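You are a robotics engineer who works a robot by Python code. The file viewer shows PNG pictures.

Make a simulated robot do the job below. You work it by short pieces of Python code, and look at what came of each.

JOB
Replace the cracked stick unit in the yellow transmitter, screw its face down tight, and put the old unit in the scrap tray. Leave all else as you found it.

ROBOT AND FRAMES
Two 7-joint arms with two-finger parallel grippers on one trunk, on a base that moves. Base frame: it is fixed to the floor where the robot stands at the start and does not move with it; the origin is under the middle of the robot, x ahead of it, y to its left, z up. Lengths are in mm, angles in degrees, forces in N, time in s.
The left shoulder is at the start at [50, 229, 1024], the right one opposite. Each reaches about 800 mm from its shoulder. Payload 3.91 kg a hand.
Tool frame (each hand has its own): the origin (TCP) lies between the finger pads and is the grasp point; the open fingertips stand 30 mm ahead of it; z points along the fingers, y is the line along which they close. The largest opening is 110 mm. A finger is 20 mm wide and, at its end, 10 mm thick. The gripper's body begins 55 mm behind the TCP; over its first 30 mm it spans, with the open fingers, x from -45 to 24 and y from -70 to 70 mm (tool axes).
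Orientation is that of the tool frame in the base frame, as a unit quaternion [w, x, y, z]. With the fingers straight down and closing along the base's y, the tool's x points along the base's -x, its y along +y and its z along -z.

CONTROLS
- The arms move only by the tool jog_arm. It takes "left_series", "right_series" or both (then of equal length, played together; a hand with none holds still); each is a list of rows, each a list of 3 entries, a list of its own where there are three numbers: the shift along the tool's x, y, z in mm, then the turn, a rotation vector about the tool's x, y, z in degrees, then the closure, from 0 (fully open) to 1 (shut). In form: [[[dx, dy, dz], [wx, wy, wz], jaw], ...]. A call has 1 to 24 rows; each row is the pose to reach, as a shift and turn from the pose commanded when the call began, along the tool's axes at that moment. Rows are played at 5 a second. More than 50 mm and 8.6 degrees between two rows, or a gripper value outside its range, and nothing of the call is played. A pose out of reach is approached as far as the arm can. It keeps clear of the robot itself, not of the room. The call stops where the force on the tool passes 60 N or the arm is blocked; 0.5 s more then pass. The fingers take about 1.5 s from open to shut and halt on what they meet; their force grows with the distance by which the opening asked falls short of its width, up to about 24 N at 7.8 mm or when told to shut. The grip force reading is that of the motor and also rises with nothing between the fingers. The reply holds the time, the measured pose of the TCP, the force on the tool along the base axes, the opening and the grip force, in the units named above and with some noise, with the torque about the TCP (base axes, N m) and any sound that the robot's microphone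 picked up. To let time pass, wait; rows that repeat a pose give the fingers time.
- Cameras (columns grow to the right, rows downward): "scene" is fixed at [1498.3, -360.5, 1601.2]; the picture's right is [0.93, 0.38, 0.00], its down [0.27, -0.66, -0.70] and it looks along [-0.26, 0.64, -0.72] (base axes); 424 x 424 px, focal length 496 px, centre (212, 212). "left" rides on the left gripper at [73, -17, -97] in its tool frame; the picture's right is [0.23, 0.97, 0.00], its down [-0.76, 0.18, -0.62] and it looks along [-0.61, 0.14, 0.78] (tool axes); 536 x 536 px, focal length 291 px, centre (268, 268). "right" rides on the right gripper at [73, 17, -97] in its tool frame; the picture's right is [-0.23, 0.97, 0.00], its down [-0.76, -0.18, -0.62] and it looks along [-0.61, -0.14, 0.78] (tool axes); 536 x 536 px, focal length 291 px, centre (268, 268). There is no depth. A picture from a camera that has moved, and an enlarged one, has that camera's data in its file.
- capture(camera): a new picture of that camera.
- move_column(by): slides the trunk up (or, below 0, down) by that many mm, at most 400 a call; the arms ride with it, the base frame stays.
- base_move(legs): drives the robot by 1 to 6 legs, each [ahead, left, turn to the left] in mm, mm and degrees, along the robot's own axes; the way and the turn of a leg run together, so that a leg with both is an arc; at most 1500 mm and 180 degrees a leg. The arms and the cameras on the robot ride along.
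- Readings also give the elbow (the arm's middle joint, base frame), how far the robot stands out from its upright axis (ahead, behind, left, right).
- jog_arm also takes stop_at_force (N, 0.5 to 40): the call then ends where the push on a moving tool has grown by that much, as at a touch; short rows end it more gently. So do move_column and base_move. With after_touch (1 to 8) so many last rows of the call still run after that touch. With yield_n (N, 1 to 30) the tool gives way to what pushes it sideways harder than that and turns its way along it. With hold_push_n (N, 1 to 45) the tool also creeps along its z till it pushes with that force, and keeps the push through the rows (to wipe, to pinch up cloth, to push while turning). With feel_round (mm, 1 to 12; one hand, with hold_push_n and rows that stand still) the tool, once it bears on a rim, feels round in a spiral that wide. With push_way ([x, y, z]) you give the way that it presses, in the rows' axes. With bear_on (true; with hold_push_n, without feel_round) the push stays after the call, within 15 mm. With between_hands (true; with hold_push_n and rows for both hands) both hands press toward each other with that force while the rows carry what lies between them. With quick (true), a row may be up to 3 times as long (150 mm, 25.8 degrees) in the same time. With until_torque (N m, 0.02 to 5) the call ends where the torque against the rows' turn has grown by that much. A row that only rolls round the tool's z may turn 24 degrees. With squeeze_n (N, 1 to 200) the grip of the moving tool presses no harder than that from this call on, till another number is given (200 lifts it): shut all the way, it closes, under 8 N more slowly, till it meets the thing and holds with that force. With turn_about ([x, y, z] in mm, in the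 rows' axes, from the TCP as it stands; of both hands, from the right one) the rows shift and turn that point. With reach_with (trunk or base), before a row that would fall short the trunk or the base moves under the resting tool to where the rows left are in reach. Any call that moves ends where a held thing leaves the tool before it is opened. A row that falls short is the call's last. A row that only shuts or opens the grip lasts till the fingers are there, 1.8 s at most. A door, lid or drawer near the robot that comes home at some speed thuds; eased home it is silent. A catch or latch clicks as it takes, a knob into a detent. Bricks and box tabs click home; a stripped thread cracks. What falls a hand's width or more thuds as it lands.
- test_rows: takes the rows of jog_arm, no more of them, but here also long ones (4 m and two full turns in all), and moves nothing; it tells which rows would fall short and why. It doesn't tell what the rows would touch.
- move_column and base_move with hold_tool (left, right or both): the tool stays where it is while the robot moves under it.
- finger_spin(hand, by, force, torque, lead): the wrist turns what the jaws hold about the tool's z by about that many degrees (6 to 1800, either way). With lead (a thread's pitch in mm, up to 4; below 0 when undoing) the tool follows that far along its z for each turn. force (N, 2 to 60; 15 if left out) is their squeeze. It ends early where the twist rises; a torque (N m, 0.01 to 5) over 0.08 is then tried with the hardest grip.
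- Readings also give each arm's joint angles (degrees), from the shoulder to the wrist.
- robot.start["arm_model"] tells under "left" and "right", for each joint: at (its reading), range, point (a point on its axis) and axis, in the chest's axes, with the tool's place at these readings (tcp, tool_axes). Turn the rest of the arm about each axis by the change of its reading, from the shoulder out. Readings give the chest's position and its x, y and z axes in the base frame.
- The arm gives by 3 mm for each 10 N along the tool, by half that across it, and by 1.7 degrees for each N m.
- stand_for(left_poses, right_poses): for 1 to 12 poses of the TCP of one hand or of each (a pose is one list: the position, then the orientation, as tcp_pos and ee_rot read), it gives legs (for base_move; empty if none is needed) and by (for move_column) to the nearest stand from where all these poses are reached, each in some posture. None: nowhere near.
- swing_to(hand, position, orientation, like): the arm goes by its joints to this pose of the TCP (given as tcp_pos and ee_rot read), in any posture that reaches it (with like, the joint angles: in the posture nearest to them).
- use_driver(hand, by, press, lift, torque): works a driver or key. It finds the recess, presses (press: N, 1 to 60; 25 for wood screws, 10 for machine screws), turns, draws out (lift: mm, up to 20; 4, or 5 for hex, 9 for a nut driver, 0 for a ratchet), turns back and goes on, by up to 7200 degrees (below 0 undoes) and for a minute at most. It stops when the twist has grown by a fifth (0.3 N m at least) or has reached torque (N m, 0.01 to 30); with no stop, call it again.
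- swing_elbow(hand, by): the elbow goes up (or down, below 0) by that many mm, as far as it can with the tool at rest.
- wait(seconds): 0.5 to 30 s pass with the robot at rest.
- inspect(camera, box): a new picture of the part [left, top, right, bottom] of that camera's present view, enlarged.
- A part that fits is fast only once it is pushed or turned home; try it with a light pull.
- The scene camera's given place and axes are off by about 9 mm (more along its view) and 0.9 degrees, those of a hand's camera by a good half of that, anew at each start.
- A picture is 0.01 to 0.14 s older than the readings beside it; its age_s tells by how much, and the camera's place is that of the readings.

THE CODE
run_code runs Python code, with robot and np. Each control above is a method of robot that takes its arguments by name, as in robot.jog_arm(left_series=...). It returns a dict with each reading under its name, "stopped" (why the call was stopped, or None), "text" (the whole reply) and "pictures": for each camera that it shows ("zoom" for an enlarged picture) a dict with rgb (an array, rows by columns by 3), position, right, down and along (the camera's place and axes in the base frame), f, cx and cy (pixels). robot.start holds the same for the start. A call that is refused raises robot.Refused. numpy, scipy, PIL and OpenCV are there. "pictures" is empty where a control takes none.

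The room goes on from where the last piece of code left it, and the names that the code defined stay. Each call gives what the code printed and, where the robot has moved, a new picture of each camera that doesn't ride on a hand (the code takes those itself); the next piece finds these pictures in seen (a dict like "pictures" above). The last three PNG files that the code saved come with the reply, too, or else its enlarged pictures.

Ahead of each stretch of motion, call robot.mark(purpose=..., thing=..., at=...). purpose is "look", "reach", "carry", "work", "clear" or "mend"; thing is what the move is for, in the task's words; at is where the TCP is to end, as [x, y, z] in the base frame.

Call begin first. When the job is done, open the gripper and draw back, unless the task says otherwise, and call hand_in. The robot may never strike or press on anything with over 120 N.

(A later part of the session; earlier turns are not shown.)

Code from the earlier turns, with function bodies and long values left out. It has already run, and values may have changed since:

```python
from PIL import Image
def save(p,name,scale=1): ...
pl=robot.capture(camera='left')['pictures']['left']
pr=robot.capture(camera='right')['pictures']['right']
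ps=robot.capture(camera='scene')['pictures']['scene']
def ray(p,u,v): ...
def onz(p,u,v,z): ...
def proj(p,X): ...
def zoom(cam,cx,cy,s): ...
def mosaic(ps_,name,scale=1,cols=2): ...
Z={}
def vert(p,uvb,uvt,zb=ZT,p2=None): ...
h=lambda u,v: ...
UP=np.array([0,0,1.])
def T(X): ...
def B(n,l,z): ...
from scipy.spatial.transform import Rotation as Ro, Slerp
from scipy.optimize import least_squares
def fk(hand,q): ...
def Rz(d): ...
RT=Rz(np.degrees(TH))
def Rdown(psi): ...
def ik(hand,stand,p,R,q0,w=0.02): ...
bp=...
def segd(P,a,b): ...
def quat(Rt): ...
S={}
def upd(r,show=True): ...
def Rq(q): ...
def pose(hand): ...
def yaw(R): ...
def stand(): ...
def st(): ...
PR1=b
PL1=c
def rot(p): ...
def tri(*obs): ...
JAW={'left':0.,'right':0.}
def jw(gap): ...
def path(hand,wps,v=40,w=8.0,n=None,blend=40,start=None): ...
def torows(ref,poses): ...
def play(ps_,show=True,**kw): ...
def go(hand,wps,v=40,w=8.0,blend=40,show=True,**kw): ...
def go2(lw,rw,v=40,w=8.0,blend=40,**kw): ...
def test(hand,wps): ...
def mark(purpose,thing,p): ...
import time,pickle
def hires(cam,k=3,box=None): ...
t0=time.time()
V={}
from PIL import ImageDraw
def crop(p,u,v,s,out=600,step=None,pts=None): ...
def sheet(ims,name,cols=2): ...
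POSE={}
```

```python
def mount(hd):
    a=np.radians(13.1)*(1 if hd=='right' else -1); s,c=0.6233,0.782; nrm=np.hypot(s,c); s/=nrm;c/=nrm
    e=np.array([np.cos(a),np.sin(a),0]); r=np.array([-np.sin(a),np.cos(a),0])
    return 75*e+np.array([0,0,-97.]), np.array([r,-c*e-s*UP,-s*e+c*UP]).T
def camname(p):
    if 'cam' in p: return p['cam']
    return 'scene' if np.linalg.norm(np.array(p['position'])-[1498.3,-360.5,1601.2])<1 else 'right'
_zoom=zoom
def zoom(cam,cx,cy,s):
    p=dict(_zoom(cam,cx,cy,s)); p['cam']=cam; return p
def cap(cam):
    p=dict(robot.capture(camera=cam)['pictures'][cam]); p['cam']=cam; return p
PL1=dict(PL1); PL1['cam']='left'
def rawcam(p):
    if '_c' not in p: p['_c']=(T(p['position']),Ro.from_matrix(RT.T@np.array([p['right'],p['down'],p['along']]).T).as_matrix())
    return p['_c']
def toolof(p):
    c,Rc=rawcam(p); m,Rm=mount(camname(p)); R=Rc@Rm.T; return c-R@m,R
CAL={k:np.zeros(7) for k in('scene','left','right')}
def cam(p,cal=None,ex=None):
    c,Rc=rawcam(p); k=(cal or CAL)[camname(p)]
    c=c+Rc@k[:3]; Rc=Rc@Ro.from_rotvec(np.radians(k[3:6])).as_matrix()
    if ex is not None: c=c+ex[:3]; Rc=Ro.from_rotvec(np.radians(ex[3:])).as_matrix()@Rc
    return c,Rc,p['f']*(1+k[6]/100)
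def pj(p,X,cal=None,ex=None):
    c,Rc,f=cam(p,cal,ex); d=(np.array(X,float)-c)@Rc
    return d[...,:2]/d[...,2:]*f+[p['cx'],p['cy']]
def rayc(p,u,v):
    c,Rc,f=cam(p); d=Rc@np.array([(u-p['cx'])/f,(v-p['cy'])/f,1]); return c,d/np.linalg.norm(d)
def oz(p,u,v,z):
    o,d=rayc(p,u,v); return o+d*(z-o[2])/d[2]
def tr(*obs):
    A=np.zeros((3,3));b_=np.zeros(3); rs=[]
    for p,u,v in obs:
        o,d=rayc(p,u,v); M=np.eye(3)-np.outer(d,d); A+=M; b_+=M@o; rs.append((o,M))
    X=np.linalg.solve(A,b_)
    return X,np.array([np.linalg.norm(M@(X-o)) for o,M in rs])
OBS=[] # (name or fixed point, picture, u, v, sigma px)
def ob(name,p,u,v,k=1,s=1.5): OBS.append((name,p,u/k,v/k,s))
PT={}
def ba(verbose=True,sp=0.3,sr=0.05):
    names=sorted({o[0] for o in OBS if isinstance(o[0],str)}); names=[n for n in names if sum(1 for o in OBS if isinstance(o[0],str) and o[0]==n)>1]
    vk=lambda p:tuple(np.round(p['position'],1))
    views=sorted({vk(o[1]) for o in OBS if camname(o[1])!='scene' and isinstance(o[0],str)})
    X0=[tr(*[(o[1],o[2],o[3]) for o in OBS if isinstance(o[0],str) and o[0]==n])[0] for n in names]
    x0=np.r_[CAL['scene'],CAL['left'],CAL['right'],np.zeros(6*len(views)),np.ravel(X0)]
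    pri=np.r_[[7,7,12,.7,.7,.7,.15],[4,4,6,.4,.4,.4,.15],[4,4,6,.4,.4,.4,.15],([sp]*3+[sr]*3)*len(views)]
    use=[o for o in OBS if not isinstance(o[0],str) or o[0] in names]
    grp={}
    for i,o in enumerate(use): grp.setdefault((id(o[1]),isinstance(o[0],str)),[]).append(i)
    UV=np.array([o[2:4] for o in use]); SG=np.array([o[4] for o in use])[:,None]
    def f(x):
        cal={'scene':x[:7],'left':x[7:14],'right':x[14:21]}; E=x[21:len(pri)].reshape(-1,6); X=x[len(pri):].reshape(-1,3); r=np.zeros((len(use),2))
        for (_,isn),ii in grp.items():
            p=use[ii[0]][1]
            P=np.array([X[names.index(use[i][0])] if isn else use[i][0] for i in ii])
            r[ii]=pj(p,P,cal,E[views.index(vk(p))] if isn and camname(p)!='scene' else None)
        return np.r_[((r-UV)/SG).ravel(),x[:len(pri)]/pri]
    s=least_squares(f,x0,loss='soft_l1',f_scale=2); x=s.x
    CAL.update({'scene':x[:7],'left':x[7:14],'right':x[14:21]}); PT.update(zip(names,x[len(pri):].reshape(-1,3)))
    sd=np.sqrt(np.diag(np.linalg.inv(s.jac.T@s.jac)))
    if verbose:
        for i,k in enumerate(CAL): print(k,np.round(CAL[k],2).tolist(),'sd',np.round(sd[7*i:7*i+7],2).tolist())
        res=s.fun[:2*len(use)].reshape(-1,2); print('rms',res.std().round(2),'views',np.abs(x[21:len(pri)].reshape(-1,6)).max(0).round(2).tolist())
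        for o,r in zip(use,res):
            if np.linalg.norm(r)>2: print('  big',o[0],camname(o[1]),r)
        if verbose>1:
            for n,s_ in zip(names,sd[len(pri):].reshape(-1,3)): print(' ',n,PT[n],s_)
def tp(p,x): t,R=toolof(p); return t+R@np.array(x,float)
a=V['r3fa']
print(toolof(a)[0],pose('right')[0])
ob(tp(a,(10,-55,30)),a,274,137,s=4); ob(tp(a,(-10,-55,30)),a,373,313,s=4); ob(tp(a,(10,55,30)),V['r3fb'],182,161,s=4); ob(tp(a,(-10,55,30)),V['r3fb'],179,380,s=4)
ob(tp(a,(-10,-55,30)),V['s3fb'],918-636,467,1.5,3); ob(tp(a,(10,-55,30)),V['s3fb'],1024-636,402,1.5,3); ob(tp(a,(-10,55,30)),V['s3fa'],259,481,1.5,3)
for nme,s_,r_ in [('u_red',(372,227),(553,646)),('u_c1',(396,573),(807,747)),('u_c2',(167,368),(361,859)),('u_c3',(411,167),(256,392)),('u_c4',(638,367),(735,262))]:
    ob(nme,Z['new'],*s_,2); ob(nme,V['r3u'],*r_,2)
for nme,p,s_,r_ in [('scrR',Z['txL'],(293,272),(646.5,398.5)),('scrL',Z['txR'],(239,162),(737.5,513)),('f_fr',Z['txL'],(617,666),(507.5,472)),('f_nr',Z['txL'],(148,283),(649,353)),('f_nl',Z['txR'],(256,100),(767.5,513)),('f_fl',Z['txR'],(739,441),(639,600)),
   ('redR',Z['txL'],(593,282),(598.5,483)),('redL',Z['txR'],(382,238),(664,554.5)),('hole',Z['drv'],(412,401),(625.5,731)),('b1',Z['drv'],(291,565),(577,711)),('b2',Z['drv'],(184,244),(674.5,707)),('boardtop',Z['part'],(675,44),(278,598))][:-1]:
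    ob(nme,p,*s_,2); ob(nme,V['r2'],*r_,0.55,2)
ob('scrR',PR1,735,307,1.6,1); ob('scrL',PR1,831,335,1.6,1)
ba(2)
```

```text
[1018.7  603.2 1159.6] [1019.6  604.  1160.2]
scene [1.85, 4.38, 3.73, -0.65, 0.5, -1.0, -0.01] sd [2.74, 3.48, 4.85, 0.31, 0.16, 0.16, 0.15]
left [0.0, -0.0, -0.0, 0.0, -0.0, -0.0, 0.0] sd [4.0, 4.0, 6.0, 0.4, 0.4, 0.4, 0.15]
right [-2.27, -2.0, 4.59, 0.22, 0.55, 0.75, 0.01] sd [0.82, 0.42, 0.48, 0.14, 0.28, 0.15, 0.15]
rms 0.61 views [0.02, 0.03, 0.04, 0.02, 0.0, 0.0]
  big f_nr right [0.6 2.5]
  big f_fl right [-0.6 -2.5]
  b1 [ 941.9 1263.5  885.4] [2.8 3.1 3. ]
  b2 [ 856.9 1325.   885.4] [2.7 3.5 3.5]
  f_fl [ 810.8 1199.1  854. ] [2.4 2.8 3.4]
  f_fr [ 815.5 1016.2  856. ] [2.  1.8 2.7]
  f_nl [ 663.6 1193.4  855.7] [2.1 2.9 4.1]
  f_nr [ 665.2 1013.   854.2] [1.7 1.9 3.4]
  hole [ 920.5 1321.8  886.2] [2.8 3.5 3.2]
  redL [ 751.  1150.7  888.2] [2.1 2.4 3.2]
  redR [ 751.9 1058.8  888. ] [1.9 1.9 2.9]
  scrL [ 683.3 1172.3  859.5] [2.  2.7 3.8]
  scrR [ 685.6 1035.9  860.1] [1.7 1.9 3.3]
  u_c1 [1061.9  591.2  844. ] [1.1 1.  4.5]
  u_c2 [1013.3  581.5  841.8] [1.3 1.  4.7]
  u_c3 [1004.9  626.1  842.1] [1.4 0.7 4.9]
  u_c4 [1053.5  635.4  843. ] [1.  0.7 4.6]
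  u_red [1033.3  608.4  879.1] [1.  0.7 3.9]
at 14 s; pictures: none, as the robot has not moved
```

```python
go('right',[((1033.3,608.5,950),Rdown(-78.9),70)])
p=cap('right'); uv=pj(p,(1033,608,850)); V['r4u']=zoom('right',*uv,134); save(V['r4u'],'a.png',2)
print(tr((PR1,143/1.6,483/1.6),(V['r3b'],*( (np.array([119,277])-[93,93])*4))),oz(Z['part'],*h(675,44),1090))
def armpts(hand):
    n,l,hd,cz=stand(); return fk(hand,S[hand+'_joint angles'])[2]@Rz(hd).T+[n,l,cz]
bp2=bp+[8,5,-12]
pts=armpts('right'); print(pts[3:6],segd(bp2,pts[4],pts[5]))
q,e,pts=ik('right',stand(),(1033,608,863),Rdown(-79),np.array(S['right_joint angles'])); print(q,e,pts[3],segd(bp2,pts[4],pts[5]),segd(bp2,pts[3],pts[5]))
save(zoom('scene',100,200,200),'b.png',1.5)
```

```text
t 16.4 stopped None stand [ 329.9  649.3   64.5 1273.7]
  left [  63.2 1043.9 1258.1] psi 64.7 tilt [-0.1  0.1] F [-0.7 -0.   0.2] gap 110.0 0.1 q [41, 123, -20, 125, 125, -96, 20] elb [-136.  821. 1407.]
  right [1033.3  608.3  950.4] psi -79.0 tilt [ 0.1 -0. ] F [-0.2  0.2 -0.8] gap 69.4 0.0 q [76, 99, -105, 80, -82, 63, -58] elb [ 824.  438. 1275.]
  >> right joints allow a turn about the tool's z of: [230.0, -110.0]
(array([ 897. ,  519. , 1076.8]), array([12.9, 12.9])) [ 867.9  916.3 1090. ]
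[[ 824.9  436.8 1275.6]
 [ 901.6  481.6 1233.9]
 [1033.7  605.7 1140.4]] 123.74748944236052
[  65.9   87.9 -112.7   69.6  -70.7   46.5  -62.4] 0.0072726079527337525 [ 847.4  484.2 1254.6] 86.05832647311537 79.7114485523181
at 16 s; pictures: scene, a.png, b.png
```

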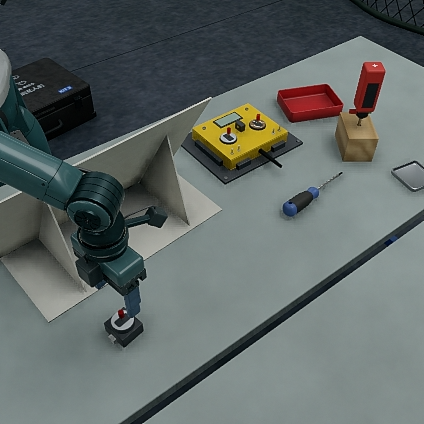

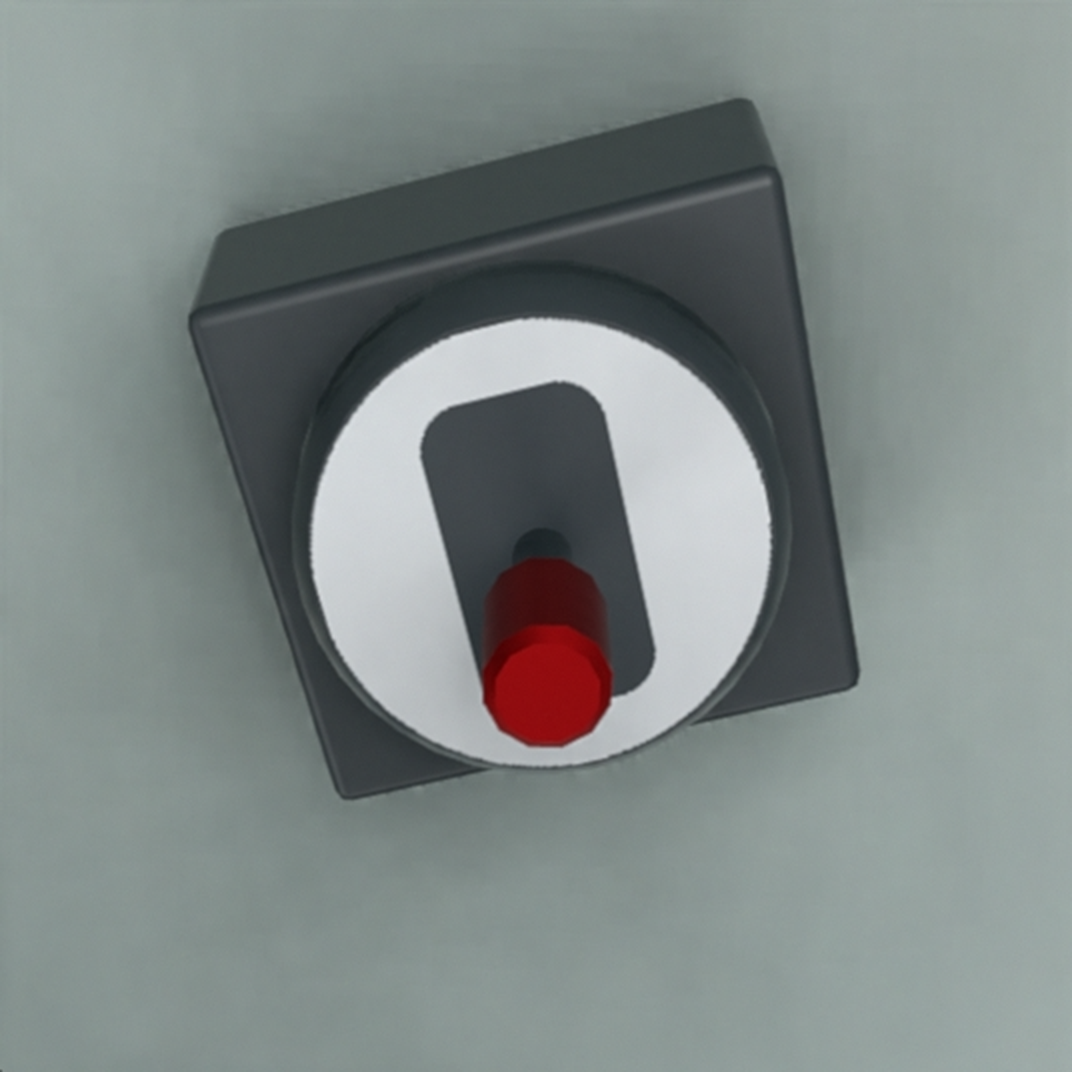

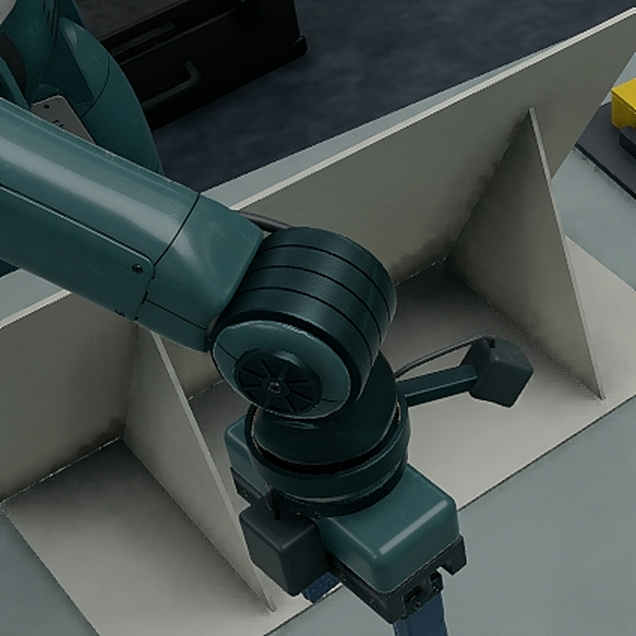

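```python
for nme,r_ in [('u_red',(548,692)),('u_c1',(861,686)),('u_c2',(339,803)),('u_c3',(186,316)),('u_c4',(779,167))]: ob(nme,V['r4u'],*r_,2)
ba(2)
c=np.mean([PT['u_c%d'%i] for i in (1,2,3,4)],0); print(c)
for p,pp in ((V['r4u'],[(861,686),(339,803),(186,316),(779,167)]),(V['r3u'],[(807,747),(361,859),(256,392),(735,262)]),(Z['new'],[(396,573),(167,368),(411,167),(638,367)])):
    X=np.array([oz(p,u/2,v/2,c[2]) for u,v in pp]); print(X.mean(0),[round(np.linalg.norm(X[i]-X[i-1]),1) for i in range(4)],[round(np.degrees(np.arctan2(*(X[i]-X[i-1])[1::-1]))%90,1) for i in range(4)])
def zat(p,u,v,xy):
    o,d=rayc(p,u,v); t=((np.array(xy[:2])-o[:2])@d[:2])/(d[:2]@d[:2]); return o+d*t
print('bottom',zat(Z['new'],413/2,667/2,PT['u_c1']),zat(V['r4u'],751/2,95/2,PT['u_c4']),zat(V['r4u'],218/2,231/2,PT['u_c3']))
```

```text
scene [1.97, 5.91, 4.92, -0.52, 0.46, -0.94, -0.01] sd [2.47, 1.97, 3.55, 0.16, 0.15, 0.15, 0.15]
left [0.0, 0.0, -0.0, -0.0, 0.0, -0.0, -0.0] sd [4.0, 4.0, 6.0, 0.4, 0.4, 0.4, 0.15]
right [-2.17, -2.13, 4.57, 0.18, 0.52, 0.77, 0.02] sd [0.51, 0.37, 0.48, 0.11, 0.18, 0.13, 0.15]
rms 0.59 views [0.08, 0.1, 0.06, 0.03, 0.01, 0.01]
  big f_nr right [0.6 2.4]
  big f_fl right [-0.6 -2.6]
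  b1 [ 941.6 1262.5  886.4] [2.  2.5 2.3]
  b2 [ 856.8 1323.8  886.6] [2.1 2.8 2.6]
  f_fl [ 810.7 1198.2  855.3] [1.8 2.3 2.5]
  f_fr [ 815.3 1015.7  857.2] [1.4 1.4 1.9]
  f_nl [ 663.8 1192.4  857.4] [1.7 2.4 2.9]
  f_nr [ 665.3 1012.5  855.7] [1.4 1.6 2.4]
  hole [ 920.3 1320.7  887.2] [2.1 2.8 2.5]
  redL [ 751.  1149.9  889.4] [1.6 2.  2.3]
  redR [ 751.8 1058.2  889.2] [1.4 1.5 2.1]
  scrL [ 683.5 1171.3  861.1] [1.6 2.2 2.7]
  scrR [ 685.7 1035.2  861.6] [1.3 1.6 2.3]
  u_c1 [1061.4  591.1  844.8] [0.5 0.8 1.7]
  u_c2 [1013.1  581.4  843.4] [0.5 0.8 1.7]
  u_c3 [1004.8  625.9  843.7] [0.5 0.6 2. ]
  u_c4 [1053.2  635.1  844.4] [0.5 0.6 1.9]
  u_red [1033.1  608.3  880.4] [0.4 0.6 1.5]
[1033.1  608.4  844.1]
[1033.   608.3  844.1] [np.float64(44.9), np.float64(49.3), np.float64(45.0), np.float64(49.1)] [np.float64(10.7), np.float64(10.8), np.float64(10.5), np.float64(10.6)]
[1033.3  608.6  844.1] [np.float64(45.3), np.float64(49.4), np.float64(45.2), np.float64(49.3)] [np.float64(10.7), np.float64(10.7), np.float64(10.6), np.float64(10.8)]
[1033.2  608.4  844.1] [np.float64(44.4), np.float64(48.2), np.float64(45.2), np.float64(48.7)] [np.float64(10.4), np.float64(11.9), np.float64(11.0), np.float64(11.0)]
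bottom [1061.3  590.7  819. ] [1052.9  635.1  819.4] [1004.9  625.8  818.3]
at 16 s; pictures: none, as the robot has not moved
```

```python
mark('reach','new stick unit',(1033.1,608.3,864))
go('right',[((1033.1,608.3,864),Rdown(-79.3),62)],v=25)
pts=armpts('right'); print(segd(bp2,pts[4],pts[5]))
def grip(hand,gap,show=True,**kw):
    JAW[hand]=jw(gap); return upd(robot.jog_arm(**{hand+'_series':[[[0,0,0],[0,0,0],JAW[hand]]]},**kw),show)
if not S['stopped']:
    grip('right',0)
    V['r5']=cap('right'); save(V['r5'],'a.png',1.5)
```

```text
t 17.8 stopped None stand [ 329.9  649.4   64.5 1273.7]
  left [  63.3 1044.  1258.1] psi 64.7 tilt [-0.1  0.1] F [ 0.3 -0.4 -0.2] gap 110.0 0.2 q [41, 123, -20, 125, 125, -96, 20] elb [-136.  821. 1407.]
  right [1034.3  608.2  861.6] psi -79.2 tilt [-0.3 -0. ] F [0.2 0.7 0.7] gap 61.5 0.0 q [67, 88, -114, 69, -70, 46, -63] elb [ 845.  485. 1255.]
  >> right joints allow a turn about the tool's z of: [230.0, -110.0]
86.59061802550107
t 18.9 stopped None stand [ 329.9  649.3   64.5 1273.7]
  left [  63.2 1043.9 1258. ] psi 64.7 tilt [-0.1  0.1] F [ 0.2 -0.1 -0.8] gap 110.0 0.0 q [41, 123, -20, 125, 125, -96, 20] elb [-136.  821. 1407.]
  right [1033.6  608.   862.6] psi -79.2 tilt [-0.1  0. ] F [ 0.1 -0.4  1. ] gap 49.0 23.9 q [67, 88, -114, 69, -70, 47, -63] elb [ 846.  487. 1253.]
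  >> left_mean force: [-0.17, 0.14, -0.1]
  >> right_mean force: [0.24, 0.22, 0.04]
  >> right joints allow a turn about the tool's z of: [230.0, -110.0]
at 19 s; pictures: scene, a.png
```

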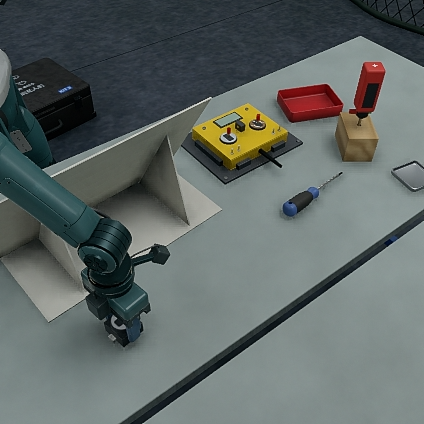

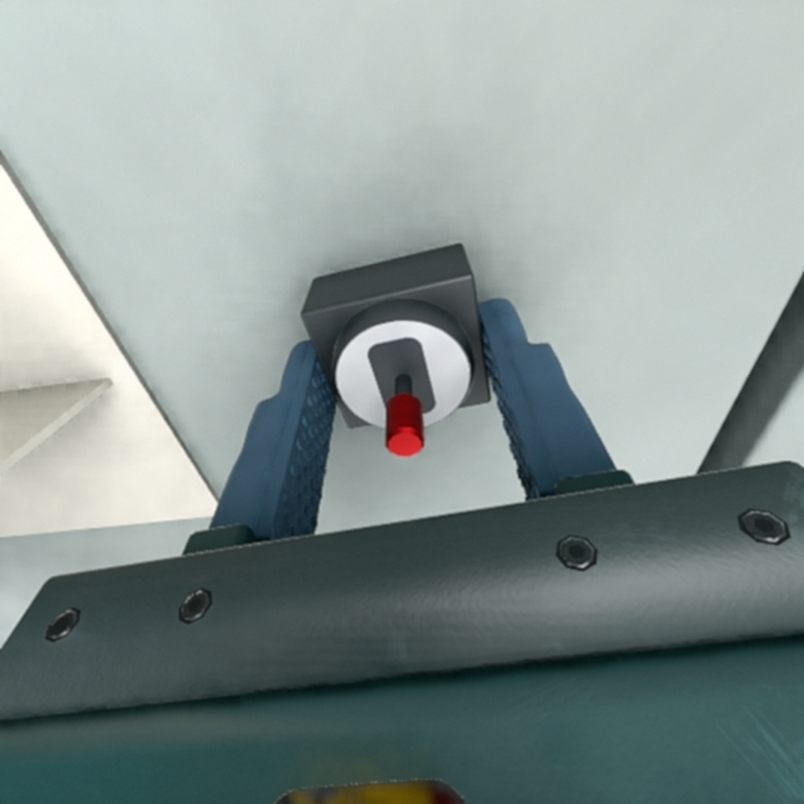

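```python
V['r5u']=zoom('right',266,235,178); save(V['r5u'],'a.png',2)
ql=np.array(S['left_joint angles']); qr=np.array([60,50,-70,100,-70,70,-100.])
for stn in [(380,1200,-20,1274),(370,1230,-25,1274),(360,1250,-30,1274)]:
    print(stn)
    q=ql
    for nm,p,psi in [('mid',(750,1450,1200),-30),('drv',(920,1321,1080),-36),('scrL',(684,1171,1020),-36),('scrR',(685,1035,1020),-36),('mid',(900,1200,1060),-36),('dish',(1075,1350,990),-36),('mid',(900,1200,1000),-20),('lug',(738,1104,890),0),('scrap',(735,1355,870),-23),('face',(700,1560,860),0)]:
        q,e,pts=ik('left',stn,p,Rdown(psi),q); print('  L',nm,q.round(0),round(e),pts[3].round(0))
    for nm,p,psi in [('pocket',(751,1150,870),0),('pcb',(785,1105,870),0),('park',(600,930,1050),0),('scrap',(735,1355,870),0)]:
        q,e,pts=ik('right',stn,p,Rdown(psi),qr); print('  R',nm,q.round(0),round(e),pts[3].round(0))
```

```text
(380, 1200, -20, 1274)
  L mid [ 31. 114. -15. 134. 117. -89.  24.] 0 [ 559. 1682. 1388.]
  L drv [-45. 144.  21. 100. 126. -53.  14.] 0 [ 747. 1499. 1440.]
  L scrL [-66. 147.  54. 135.  89. -54.  80.] 37 [ 794. 1458. 1373.]
  L scrR [-66. 147.  59. 128.  94. -44.  74.] 130 [ 793. 1458. 1374.]
  L mid [-66. 147.  52.  96. 109. -64.  36.] 3 [ 794. 1459. 1372.]
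  L dish [-66. 147.  21.  68. 138. -46. -10.] 43 [ 795. 1466. 1364.]
  L mid [-66. 147.  42. 100. 107. -50.  53.] 26 [ 794. 1461. 1369.]
  L lug [-66. 147.  36. 125.  82. -30. 107.] 139 [ 794. 1462. 1368.]
  L scrap [-66. 147.   6. 127.  48. -22. 103.] 27 [ 794. 1471. 1362.]
  L face [-50. 116. -29. 120.  30. -16. 104.] 0 [ 706. 1625. 1344.]
  R pocket [  66.   -1. -103.   81. -112.   75. -113.] 0 [ 621.  892. 1145.]
  R pcb [  67.    3. -101.   76. -110.   74. -122.] 0 [ 618.  872. 1151.]
  R park [  72.   55.  -79.  138. -100.   95. -118.] 0 [ 440.  676. 1219.]
  R scrap [  47.  -23.  -90.   64. -134.   80. -112.] 42 [ 586. 1030. 1083.]
(370, 1230, -25, 1274)
  L mid [ 35. 116. -18. 136. 119. -87.  28.] 0 [ 577. 1696. 1394.]
  L drv [-43. 142.  19. 101. 126. -53.  16.] 0 [ 757. 1506. 1443.]
  L scrL [-66. 147.  54. 132.  90. -54.  82.] 35 [ 805. 1451. 1373.]
  L scrR [-66. 147.  58. 125.  95. -44.  75.] 127 [ 804. 1451. 1374.]
  L mid [-66. 146.  51.  94. 110. -65.  38.] 0 [ 804. 1459. 1370.]
  L dish [-66. 147.  17.  66. 143. -47. -11.] 34 [ 806. 1460. 1364.]
  L mid [-66. 147.  41.  97. 109. -51.  54.] 19 [ 806. 1454. 1369.]
  L lug [-66. 147.  36. 123.  84. -30. 109.] 136 [ 806. 1455. 1368.]
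  L scrap [-66. 147.   5. 128.  47. -22. 109.] 27 [ 806. 1464. 1362.]
  L face [-48. 114. -32. 123.  23. -18. 113.] 0 [ 724. 1634. 1340.]
  R pocket [  67.   -3. -103.   76. -111.   74. -121.] 0 [ 589.  913. 1149.]
  R pcb [  68.   -0. -101.   70. -108.   73. -130.] 0 [ 587.  900. 1155.]
  R park [  74.   52.  -80.  130.  -99.   94. -128.] 0 [ 400.  706. 1222.]
  R scrap [  46.  -23.  -90.   65. -134.   80. -117.] 42 [ 559. 1043. 1082.]
(360, 1250, -30, 1274)
  L mid [ 40. 121. -24. 137. 120. -86.  29.] 0 [ 582. 1699. 1401.]
  L drv [-40. 140.  14. 102. 127. -52.  18.] 0 [ 763. 1507. 1446.]
  L scrL [-66. 147.  53. 130.  91. -55.  85.] 26 [ 812. 1433. 1372.]
  L scrR [-66. 147.  57. 123.  96. -45.  77.] 116 [ 812. 1432. 1374.]
  L mid [-66. 141.  51.  95. 108. -66.  39.] 0 [ 812. 1464. 1365.]
  L dish [-66. 147.  10.  64. 151. -48. -14.] 24 [ 815. 1443. 1363.]
  L mid [-66. 147.  38.  94. 112. -52.  54.] 6 [ 814. 1436. 1368.]
  L lug [-66. 147.  35. 121.  85. -30. 111.] 125 [ 814. 1436. 1367.]
  L scrap [-66. 147.   3. 128.  43. -21. 117.] 23 [ 815. 1446. 1362.]
  L face [-46. 113. -37. 125.  15. -19. 124.] 0 [ 741. 1629. 1340.]
  R pocket [  67.   -7. -103.   70. -108.   73. -128.] 0 [ 560.  937. 1152.]
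  R pcb [  68.   -6. -101.   61. -105.   72. -138.] 0 [ 560.  931. 1157.]
  R park [  77.   47.  -82.  123.  -98.   93. -135.] 0 [ 374.  732. 1226.]
  R scrap [  45.  -23.  -90.   65. -135.   79. -121.] 50 [ 530. 1049. 1079.]
at 19 s; pictures: a.png
```

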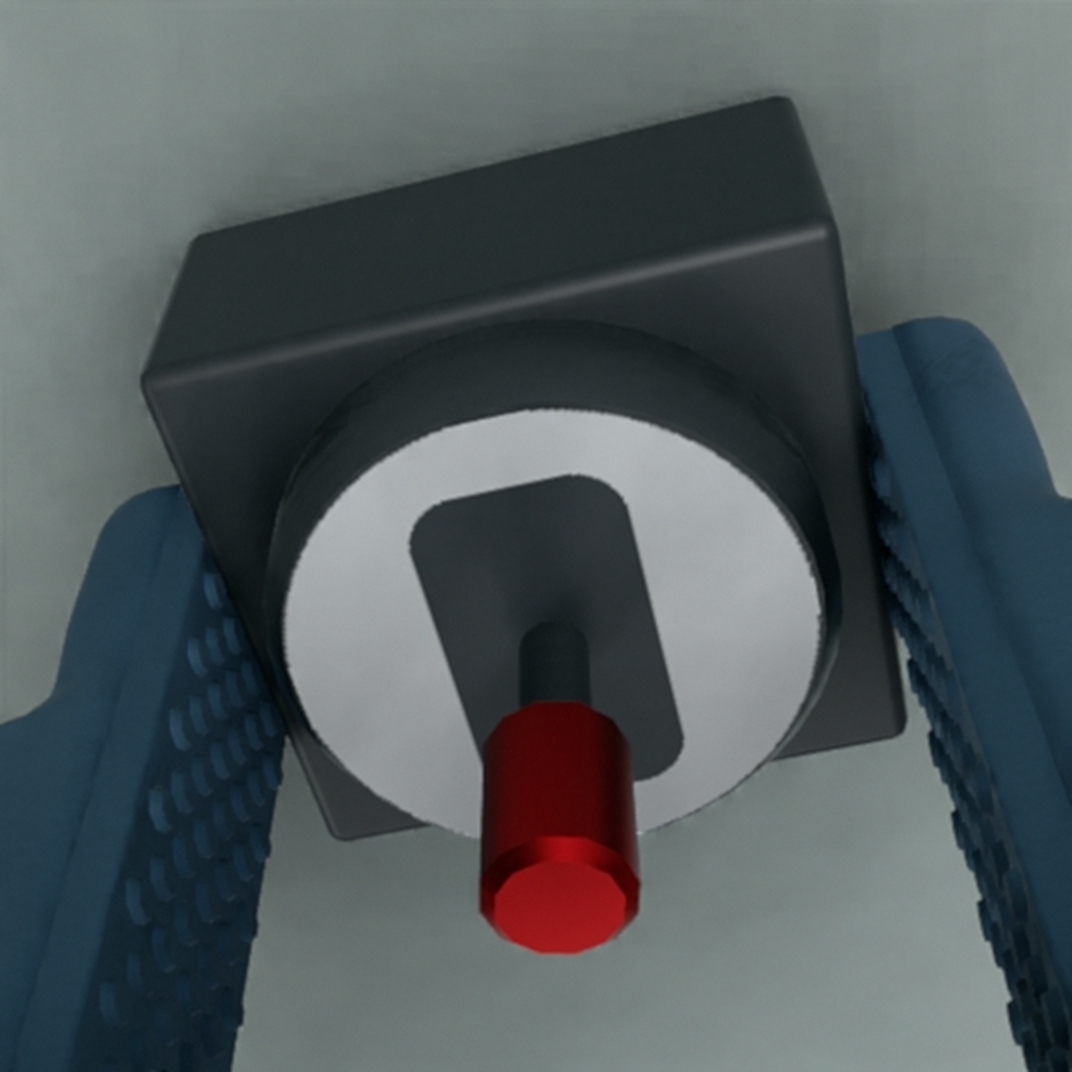

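```python
for stn in [(380,1120,-20,1274),(380,1200,-20,1274),(370,1200,-28,1274)]:
    print(stn)
    q=np.array([80,60,-80,100,100,-90,30.])
    for nm,p,psi in [('drv',(920,1321,1080),-36),('scrL',(684,1171,1020),-36),('scrR',(685,1035,1020),-36),('dish',(1075,1350,990),-36),('lug',(738,1104,890),0),('scrap',(735,1355,870),-23),('face',(700,1560,860),0)]:
        q_,e,pts=ik('left',stn,p,Rdown(psi),q); print('  L',nm,q_.round(0),round(e),pts[3].round(0))
    for nm,p,psi in [('pocket',(751,1150,870),0),('park',(600,930,1050),0),('scrap',(735,1355,870),0)]:
        q,e,pts=ik('right',stn,p,Rdown(psi),qr); print('  R',nm,q.round(0),round(e),pts[3].round(0))
for nme,r_ in [('u_red',(560,907)),('u_c1',(908,735)),('u_c2',(335,844)),('u_c3',(137,380)),('u_c4',(835,223))]:
    print(nme,pj(V['r5u'],PT[nme])*2-r_, oz(V['r5u'],r_[0]/2,r_[1]/2,PT[nme][2])-PT[nme])
print(toolof(V['r5u'])[0])
print(oz(V['r2'],540/.55,752/.55,822),[oz(Z['dish'],u/1.5,v/1.5,827) for u,v in [(335,255),(553,170),(545,445)]],oz(ps,0,187,819),oz(ps,360,36,819))
```

```text
(380, 1120, -20, 1274)
  L drv [ 82.  70. -81. 102.  88. -92.  16.] 0 [ 718. 1544. 1260.]
  L scrL [ 71.  50. -87. 141.  73. -92.  75.] 0 [ 774. 1458. 1205.]
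  L scrR [ 75.  22. -89. 120.  76. -93.  82.] 0 [ 807. 1310. 1200.]
  L dish [ 79.  45. -87.  45.  88. -81. -16.] 0 [ 790. 1433. 1229.]
  L lug [ 55.  36. -89. 113.  57. -84.  98.] 0 [ 765. 1400. 1124.]
  L scrap [  53.   82. -100.  125.   54.  -57.   52.] 0 [ 655. 1587. 1233.]
  L face [  61.  106. -118.  110.   74.  -34.   30.] 0 [ 547. 1625. 1300.]
  R pocket [  65.  -15. -104.   69. -110.   75. -111.] 0 [ 631.  888. 1145.]
  R park [  76.   37.  -85.  138. -100.   96. -101.] 0 [ 526.  640. 1214.]
  R scrap [  42.  -23.  -90.   67. -139.   72. -110.] 96 [ 571.  955. 1067.]
(380, 1200, -20, 1274)
  L drv [ 84.  58. -83. 100.  87. -93.  26.] 0 [ 760. 1575. 1257.]
  L scrL [ 74.  32. -88. 130.  75. -93.  81.] 0 [ 802. 1447. 1198.]
  L scrR [ 78.   8. -90. 103.  78. -91.  80.] 0 [ 797. 1314. 1209.]
  L dish [ 80.  37. -88.  45.  87. -81.  -8.] 0 [ 804. 1471. 1228.]
  L lug [ 59.  21. -90. 100.  59. -84. 100.] 0 [ 775. 1400. 1120.]
  L scrap [ 52.  68. -95. 125.  52. -67.  63.] 0 [ 700. 1625. 1188.]
  L face [  59.  100. -116.  120.   58.  -40.   54.] 0 [ 577. 1700. 1286.]
  R pocket [  66.   -1. -103.   81. -112.   75. -113.] 0 [ 621.  892. 1145.]
  R park [  72.   55.  -79.  138. -100.   95. -118.] 0 [ 440.  676. 1219.]
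  R scrap [  47.  -23.  -90.   64. -134.   80. -112.] 42 [ 586. 1030. 1083.]
(370, 1200, -28, 1274)
  L drv [ 82.  71. -81. 105.  88. -92.  26.] 0 [ 761. 1576. 1260.]
  L scrL [ 72.  42. -87. 135.  74. -93.  84.] 0 [ 817. 1441. 1201.]
  L scrR [ 77.  17. -89. 109.  77. -91.  84.] 0 [ 816. 1306. 1207.]
  L dish [ 78.  51. -87.  54.  87. -81.  -5.] 0 [ 811. 1484. 1230.]
  L lug [ 57.  31. -88. 106.  59. -84. 104.] 0 [ 793. 1396. 1124.]
  L scrap [ 51.  77. -98. 128.  51. -61.  67.] 0 [ 719. 1611. 1217.]
  L face [  67.  110. -128.  120.   58.  -36.   52.] 0 [ 583. 1682. 1298.]
  R pocket [  66.  -11. -104.   70. -109.   74. -122.] 0 [ 585.  916. 1149.]
  R park [  77.   43.  -83.  129.  -99.   94. -123.] 0 [ 420.  690. 1222.]
  R scrap [  42.  -23.  -90.   68. -139.   77. -117.] 71 [ 536. 1010. 1068.]
u_red [ 22.8 -14.4] [-1.4 -1.1  0. ]
u_c1 [19.6 -7.4] [-1.5 -0.7  0. ]
u_c2 [ 12.6 -12.2] [-1.2 -1.3  0. ]
u_c3 [ 16.1 -17.6] [-1.4 -1.3  0. ]
u_c4 [ 23.1 -21.1] [-1.4 -1.4  0. ]
[1032.3  606.1  863.7]
[1076.4 1350.9  822. ] [array([1033.7, 1324.4,  827. ]), array([1045.6, 1398.8,  827. ]), array([1110.9, 1310. ,  827. ])] [551.4 565.4 819. ] [ 536.8 1781.6  819. ]
at 19 s; pictures: none, as the robot has not moved
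```

```python
print(cap('left')['position'],toolof(cap('left'))[0],pose('left')[0])
print(toolof(dict(pl,cam='left'))[0],T(robot.start['left_tcp_pos']),toolof(dict(pr))[0],T(robot.start['right_tcp_pos']))
print(toolof(V['r4u'])[0],toolof(V['r2'])[0],toolof(PR1)[0],toolof(PL1)[0])
mark('carry','new stick unit',(640,930,1160))
go('right',[((1030,608,1185),Rdown(-65),None),((860,800,1185),Rdown(20),None)],blend=60)
print(cap('left')['position'],toolof(cap('left'))[0],pose('left')[0],toolof(cap('right'))[0])
V['r6u']=zoom('right',266,235,178); mosaic([V['r5u'],V['r6u']],'a.png')
```

```text
[ 533.9  811.3 1355.7] [  64.  1043.5 1258.8] [  63.2 1043.9 1258. ]
[   2.5  476.1 1011. ] [   2.4  475.7 1009.9] [ 414.4   37.  1001.1] [ 414.1   36.2 1001.9]
[1032.8  607.6  950. ] [ 650.1  912.5 1252.8] [ 656.4  663.4 1252.9] [ 241.1 1098.9 1259.6]
t 20.8 stopped stopped in row 8 (right hand): the held thing left the tool; the commanded pose is now the measured one stand [ 329.6  649.6   64.5 1274.1]
  left [  63.  1044.1 1257.8] psi 64.7 tilt [-0.1  0.1] F [0.7 0.  0.7] gap 110.0 0.0 q [42, 122, -20, 125, 124, -96, 20] elb [-139.  822. 1405.]
  right [1029.2  611.1 1149.3] psi -66.6 tilt [0.2 0.2] F [-0.1 -0.8  0. ] gap 9.3 0.1 q [90, 104, -78, 85, -91, 102, -68] elb [ 810.  412. 1277.]
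  >> right joints allow a turn about the tool's z of: [240.0, -100.0]
  >> heard: thud
  >> stopped in row 8 (right hand): the held thing left the tool; the commanded pose is now the measured one
[ 534.   811.4 1355.6] [  64.  1043.6 1258.7] [  63.  1044.1 1257.8] [1028.1  608.9 1150.5]
at 21 s; pictures: scene, a.png
```

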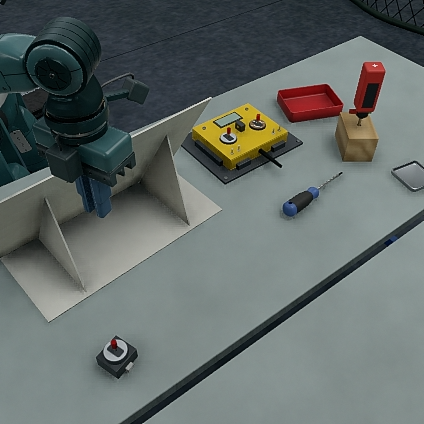

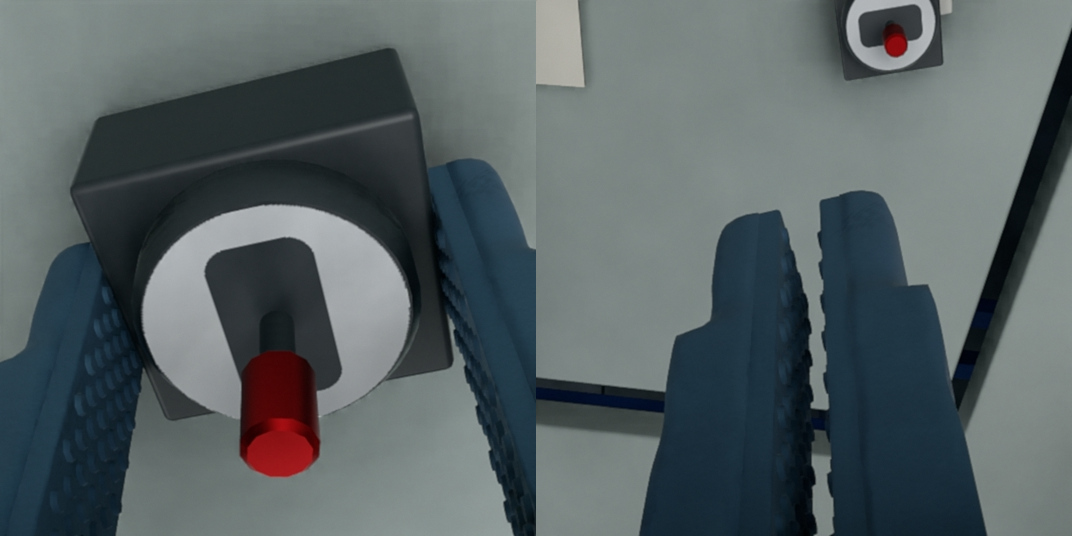

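```python
V['s7u']=zoom('scene',118,357,70); save(V['s7u'],'a.png',2)
p=cap('right'); X=oz(V['s7u'],200,200,844); print(X)
V['r7u']=zoom('right',*pj(p,X),90); save(V['r7u'],'b.png',2)
q,e,pts=ik('right',stand(),(X[0],X[1],858),Rdown(15),np.array([67,88,-114,69,-70,47,-155.])); print(q,e,pts[3],segd(bp2,pts[4],pts[5]),segd(bp2,pts[3],pts[5]))
print(S['text'])
```

```text
[1077.8  569.3  844. ]
[  22.1   82.5  -65.6   51.3  -65.4   52.7 -172. ] 0.35015880582272574 [ 845.9  491.5 1223.2] 85.25287266259907 78.34248845442023
time_s: 20.8
left_tcp_pos: [584.2, 867.7, 1257.8]
left_ee_rot: [0.0, -0.294, 0.956, 0.001]
left_force: [0.6, -0.3, 0.7]
left_ft_torque: [-0.03, -0.01, -0.01]
left_finger_gap: 110.0
left_gripper_force: 0.0
left_joint angles: [41.5, 122.2, -19.8, 125.1, 124.4, -96.0, 19.9]
left_elbow: [297.8, 778.9, 1405.2]
right_tcp_pos: [1197.0, 4.2, 1149.3]
right_ee_rot: [0.001, 0.749, 0.662, 0.002]
right_force: [-0.5, -0.6, 0.0]
right_ft_torque: [0.0, -0.01, -0.05]
right_finger_gap: 9.3
right_gripper_force: 0.1
right_joint angles: [89.5, 104.3, -77.8, 85.3, -90.9, 101.5, -67.8]
right_elbow: [907.6, -56.0, 1277.2]
right joints allow a turn about the tool's z of: [240.0, -100.0]
trunk travel left (down, up): [-494.0, 9.0]
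robot x, y, heading: [613.0, 392.5, 34.0]
stands out: [351.0, 295.0, 566.0, 704.0]
chest position: [613.7, 392.4, 1274.1]
chest axes: [[0.8269, 0.5623, -0.0001], [-0.5623, 0.8269, -0.0003], [-0.0001, 0.0003, 1.0]]
heard: thud
stopped in row 8 (right hand): the held thing left the tool; the commanded pose is now the measured one
at 21 s; pictures: a.png, b.png
```

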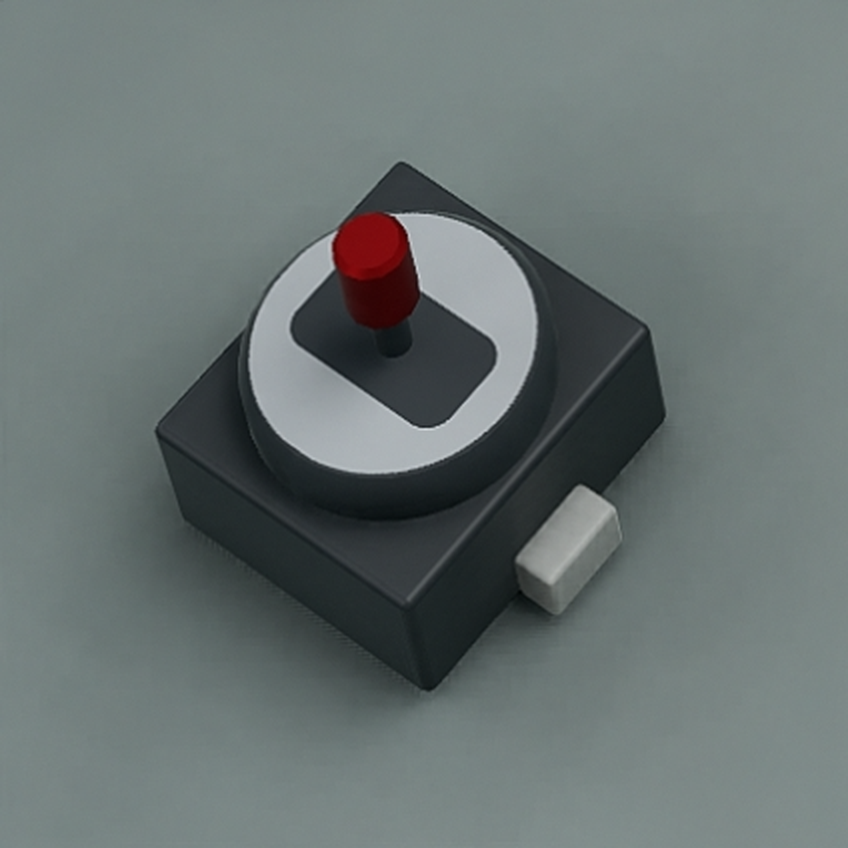

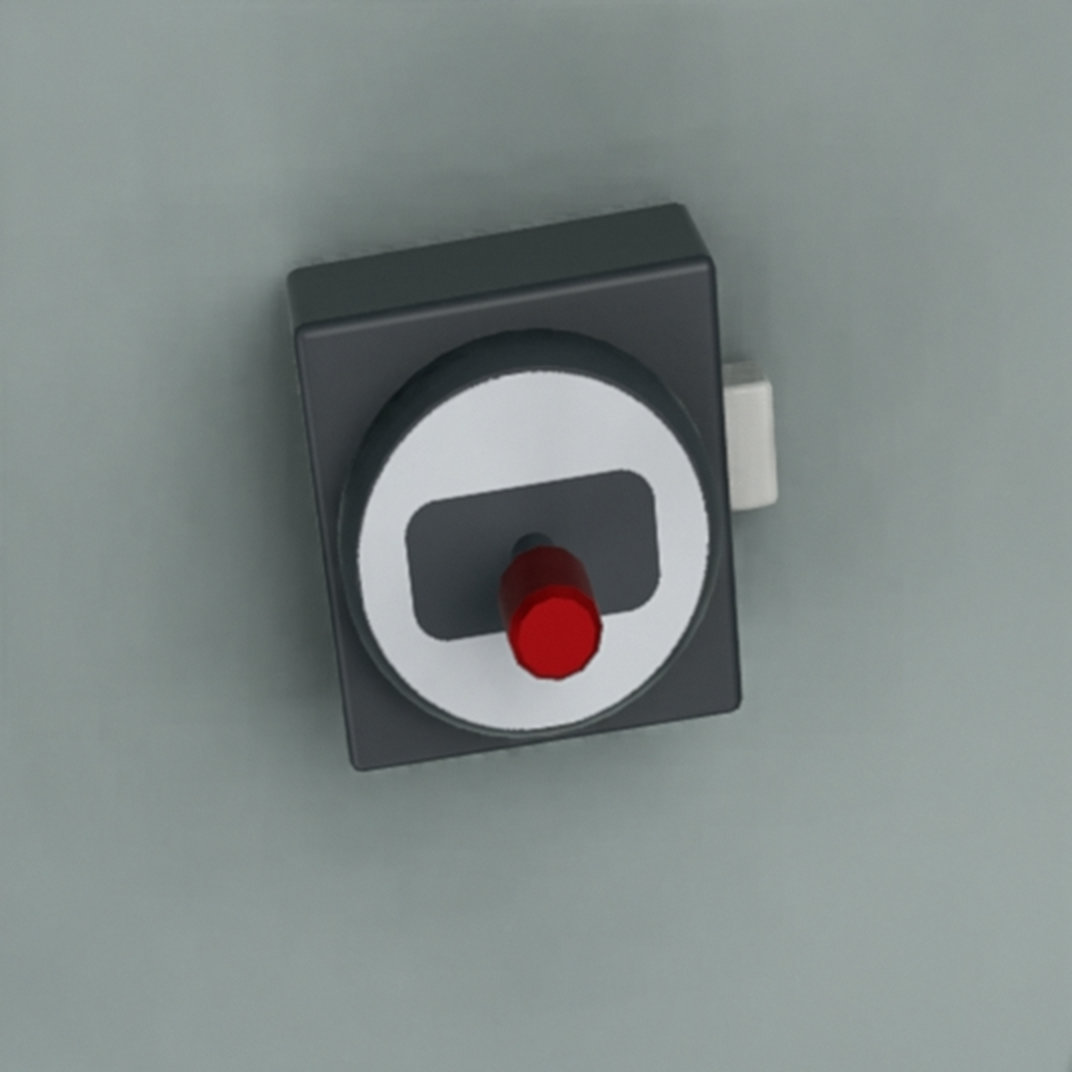

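```python
tA,RA=toolof(V['r7u']); tB,RB=pose('right'); g=S['right_finger_gap']/2
V['s7f']=zoom('scene',*pj(ps,tB+RB@[0,0,5]),70)
t3A,R3A=toolof(V['r3u']); t3B,R3B=POSE['r3']
print('t14 cam-pose',pj(V['s3fa'],t3A+R3A@[-10,55,30]),'reading',pj(V['s3fa'],t3B+R3A@[-10,55,30]),'seen',259/1.5,481/1.5)
print('t14 cam-pose',pj(V['s3fb'],t3A+R3A@[-10,-55,30]),'reading',pj(V['s3fb'],t3B+R3A@[-10,-55,30]),'seen',282/1.5,467/1.5)
for s_ in (1,-1): print('t21 cam-pose',pj(V['s7f'],tA+RA@[-10,s_*g,30]),'reading',pj(V['s7f'],tB+RA@[-10,s_*g,30]))
save(V['s7f'],'a.png',2)
for p,pp in ((V['r7u'],[(714,255),(743,709),(353,773),(295,328)]),(V['s7u'],[(649,324),(407,607),(154,430),(400,160)])):
    X=np.array([oz(p,u/2,v/2,844.1) for u,v in pp]); print(X.mean(0),[round(np.linalg.norm(X[i]-X[i-1]),1) for i in range(4)],[round(np.degrees(np.arctan2(*(X[i]-X[i-1])[1::-1]))%90,1) for i in range(4)])
```

```text
t14 cam-pose [170.5 320.4] reading [175.9 319.8] seen 172.66666666666666 320.6666666666667
t14 cam-pose [188.3 312.5] reading [193.1 311.7] seen 188.0 311.3333333333333
t21 cam-pose [206.9 331.5] reading [219.5 334. ]
t21 cam-pose [173.  315.6] reading [185.6 318.2]
[1075.7  571.3  844.1] [np.float64(45.3), np.float64(49.3), np.float64(45.5), np.float64(49.3)] [np.float64(18.9), np.float64(18.9), np.float64(18.9), np.float64(18.6)]
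[1075.1  571.3  844.1] [np.float64(44.5), np.float64(49.3), np.float64(44.7), np.float64(49.2)] [np.float64(19.6), np.float64(19.3), np.float64(19.5), np.float64(19.1)]
at 21 s; pictures: a.png
```

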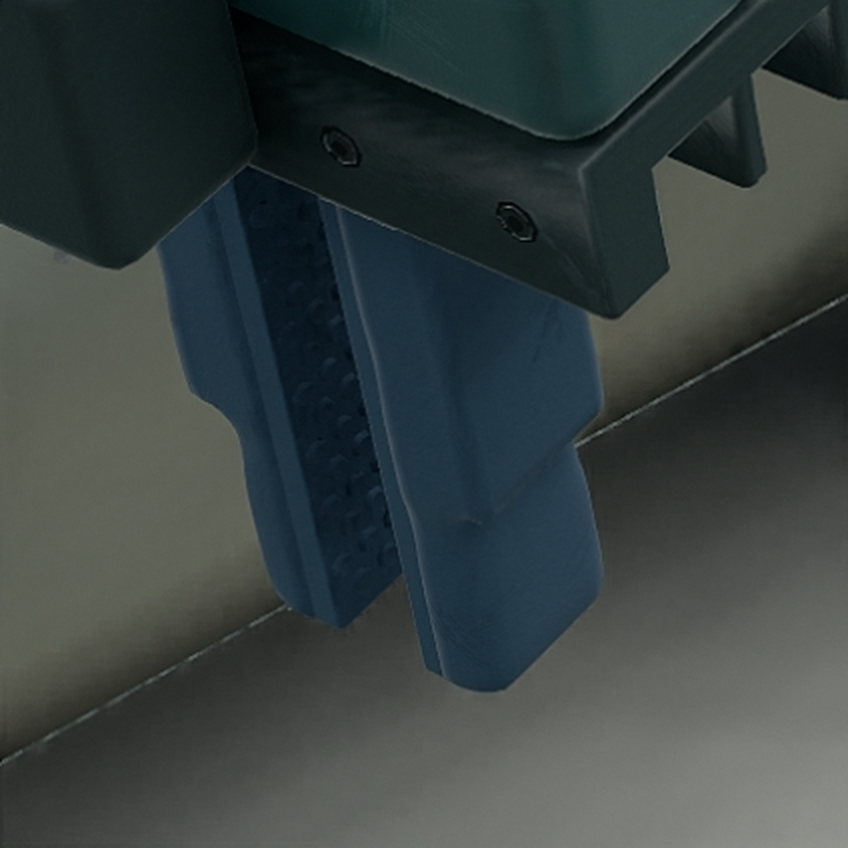

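```python
_pc={}
def pose(hand):
    if _pc.get(hand,(None,))[0]!=S['_n']: _pc[hand]=(S['_n'],toolof(cap(hand)))
    return _pc[hand][1]
S['_n']=0
def upd(r,show=True):
    for k in [k for k in S if 'mean' in k or k=='heard']: del S[k]
    S.update({k:v for k,v in r.items() if k not in('pictures',)}); S['_n']+=1
    if show: st()
    return r
SHOW=['right']
def st():
    print('t',S['time_s'],'stopped',S['stopped'],'stand',stand())
    for hd in SHOW:
        p,R=pose(hd); print(' ',hd,p,'rd',T(S[hd+'_tcp_pos'])-p,'psi %.1f'%yaw(R),'tilt',np.degrees(R[:2,2]),'F',RT.T@np.array(S[hd+'_force']),'gap',S[hd+'_finger_gap'],S[hd+'_gripper_force'],'q',np.round(S[hd+'_joint angles']).astype(int).tolist(),'elb',np.round(T(S[hd+'_elbow'])))
    known=set(robot.start.keys())
    for ln in S['text'].split('\n'):
        k=ln.split(':')[0]
        if k not in known and 'joints allow' not in k and not('mean force' in k and k.split('_')[0] not in SHOW): print('  >>',ln)
test('right',[((1075.5,571.3,940),Rdown(19),66),((1075.5,571.3,857),None,None)])
mark('mend','new stick unit',(1075.5,571.3,857))
go('right',[((1075.5,571.3,930),Rdown(19),66)])
pts=armpts('right'); print(segd(bp2,pts[4],pts[5]))
q,e,pts=ik('right',stand(),(1075.5,571.3,857),Rdown(19),np.array(S['right_joint angles'])); print(q,e,pts[3],segd(bp2,pts[4],pts[5]))
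test('right',[((1075.5,571.3,857),None,None)])
p=cap('right'); V['r8u']=zoom('right',*pj(p,(1075.5,571.3,850)),134); save(V['r8u'],'a.png',2)
```

```text
every row is in reach
t 23.8 stopped None stand [ 329.8  649.2   64.5 1274.2]
  right [1076.2  572.9  929.6] rd [ 1.   0.8 -1.9] psi 19.1 tilt [-0.1  0.2] F [-0.6 -0.4  0.3] gap 66.3 0.1 q [73, 93, -109, 62, -70, 59, -171] elb [ 842.  467. 1269.]
127.44775346356657
[  -9.8   75.9  -16.1   52.6  -85.7   60.9 -172. ] 1.1288595350252326 [ 830.4  471.6 1191.3] 60.00021378148551
every row is in reach
at 24 s; pictures: scene, a.png
```

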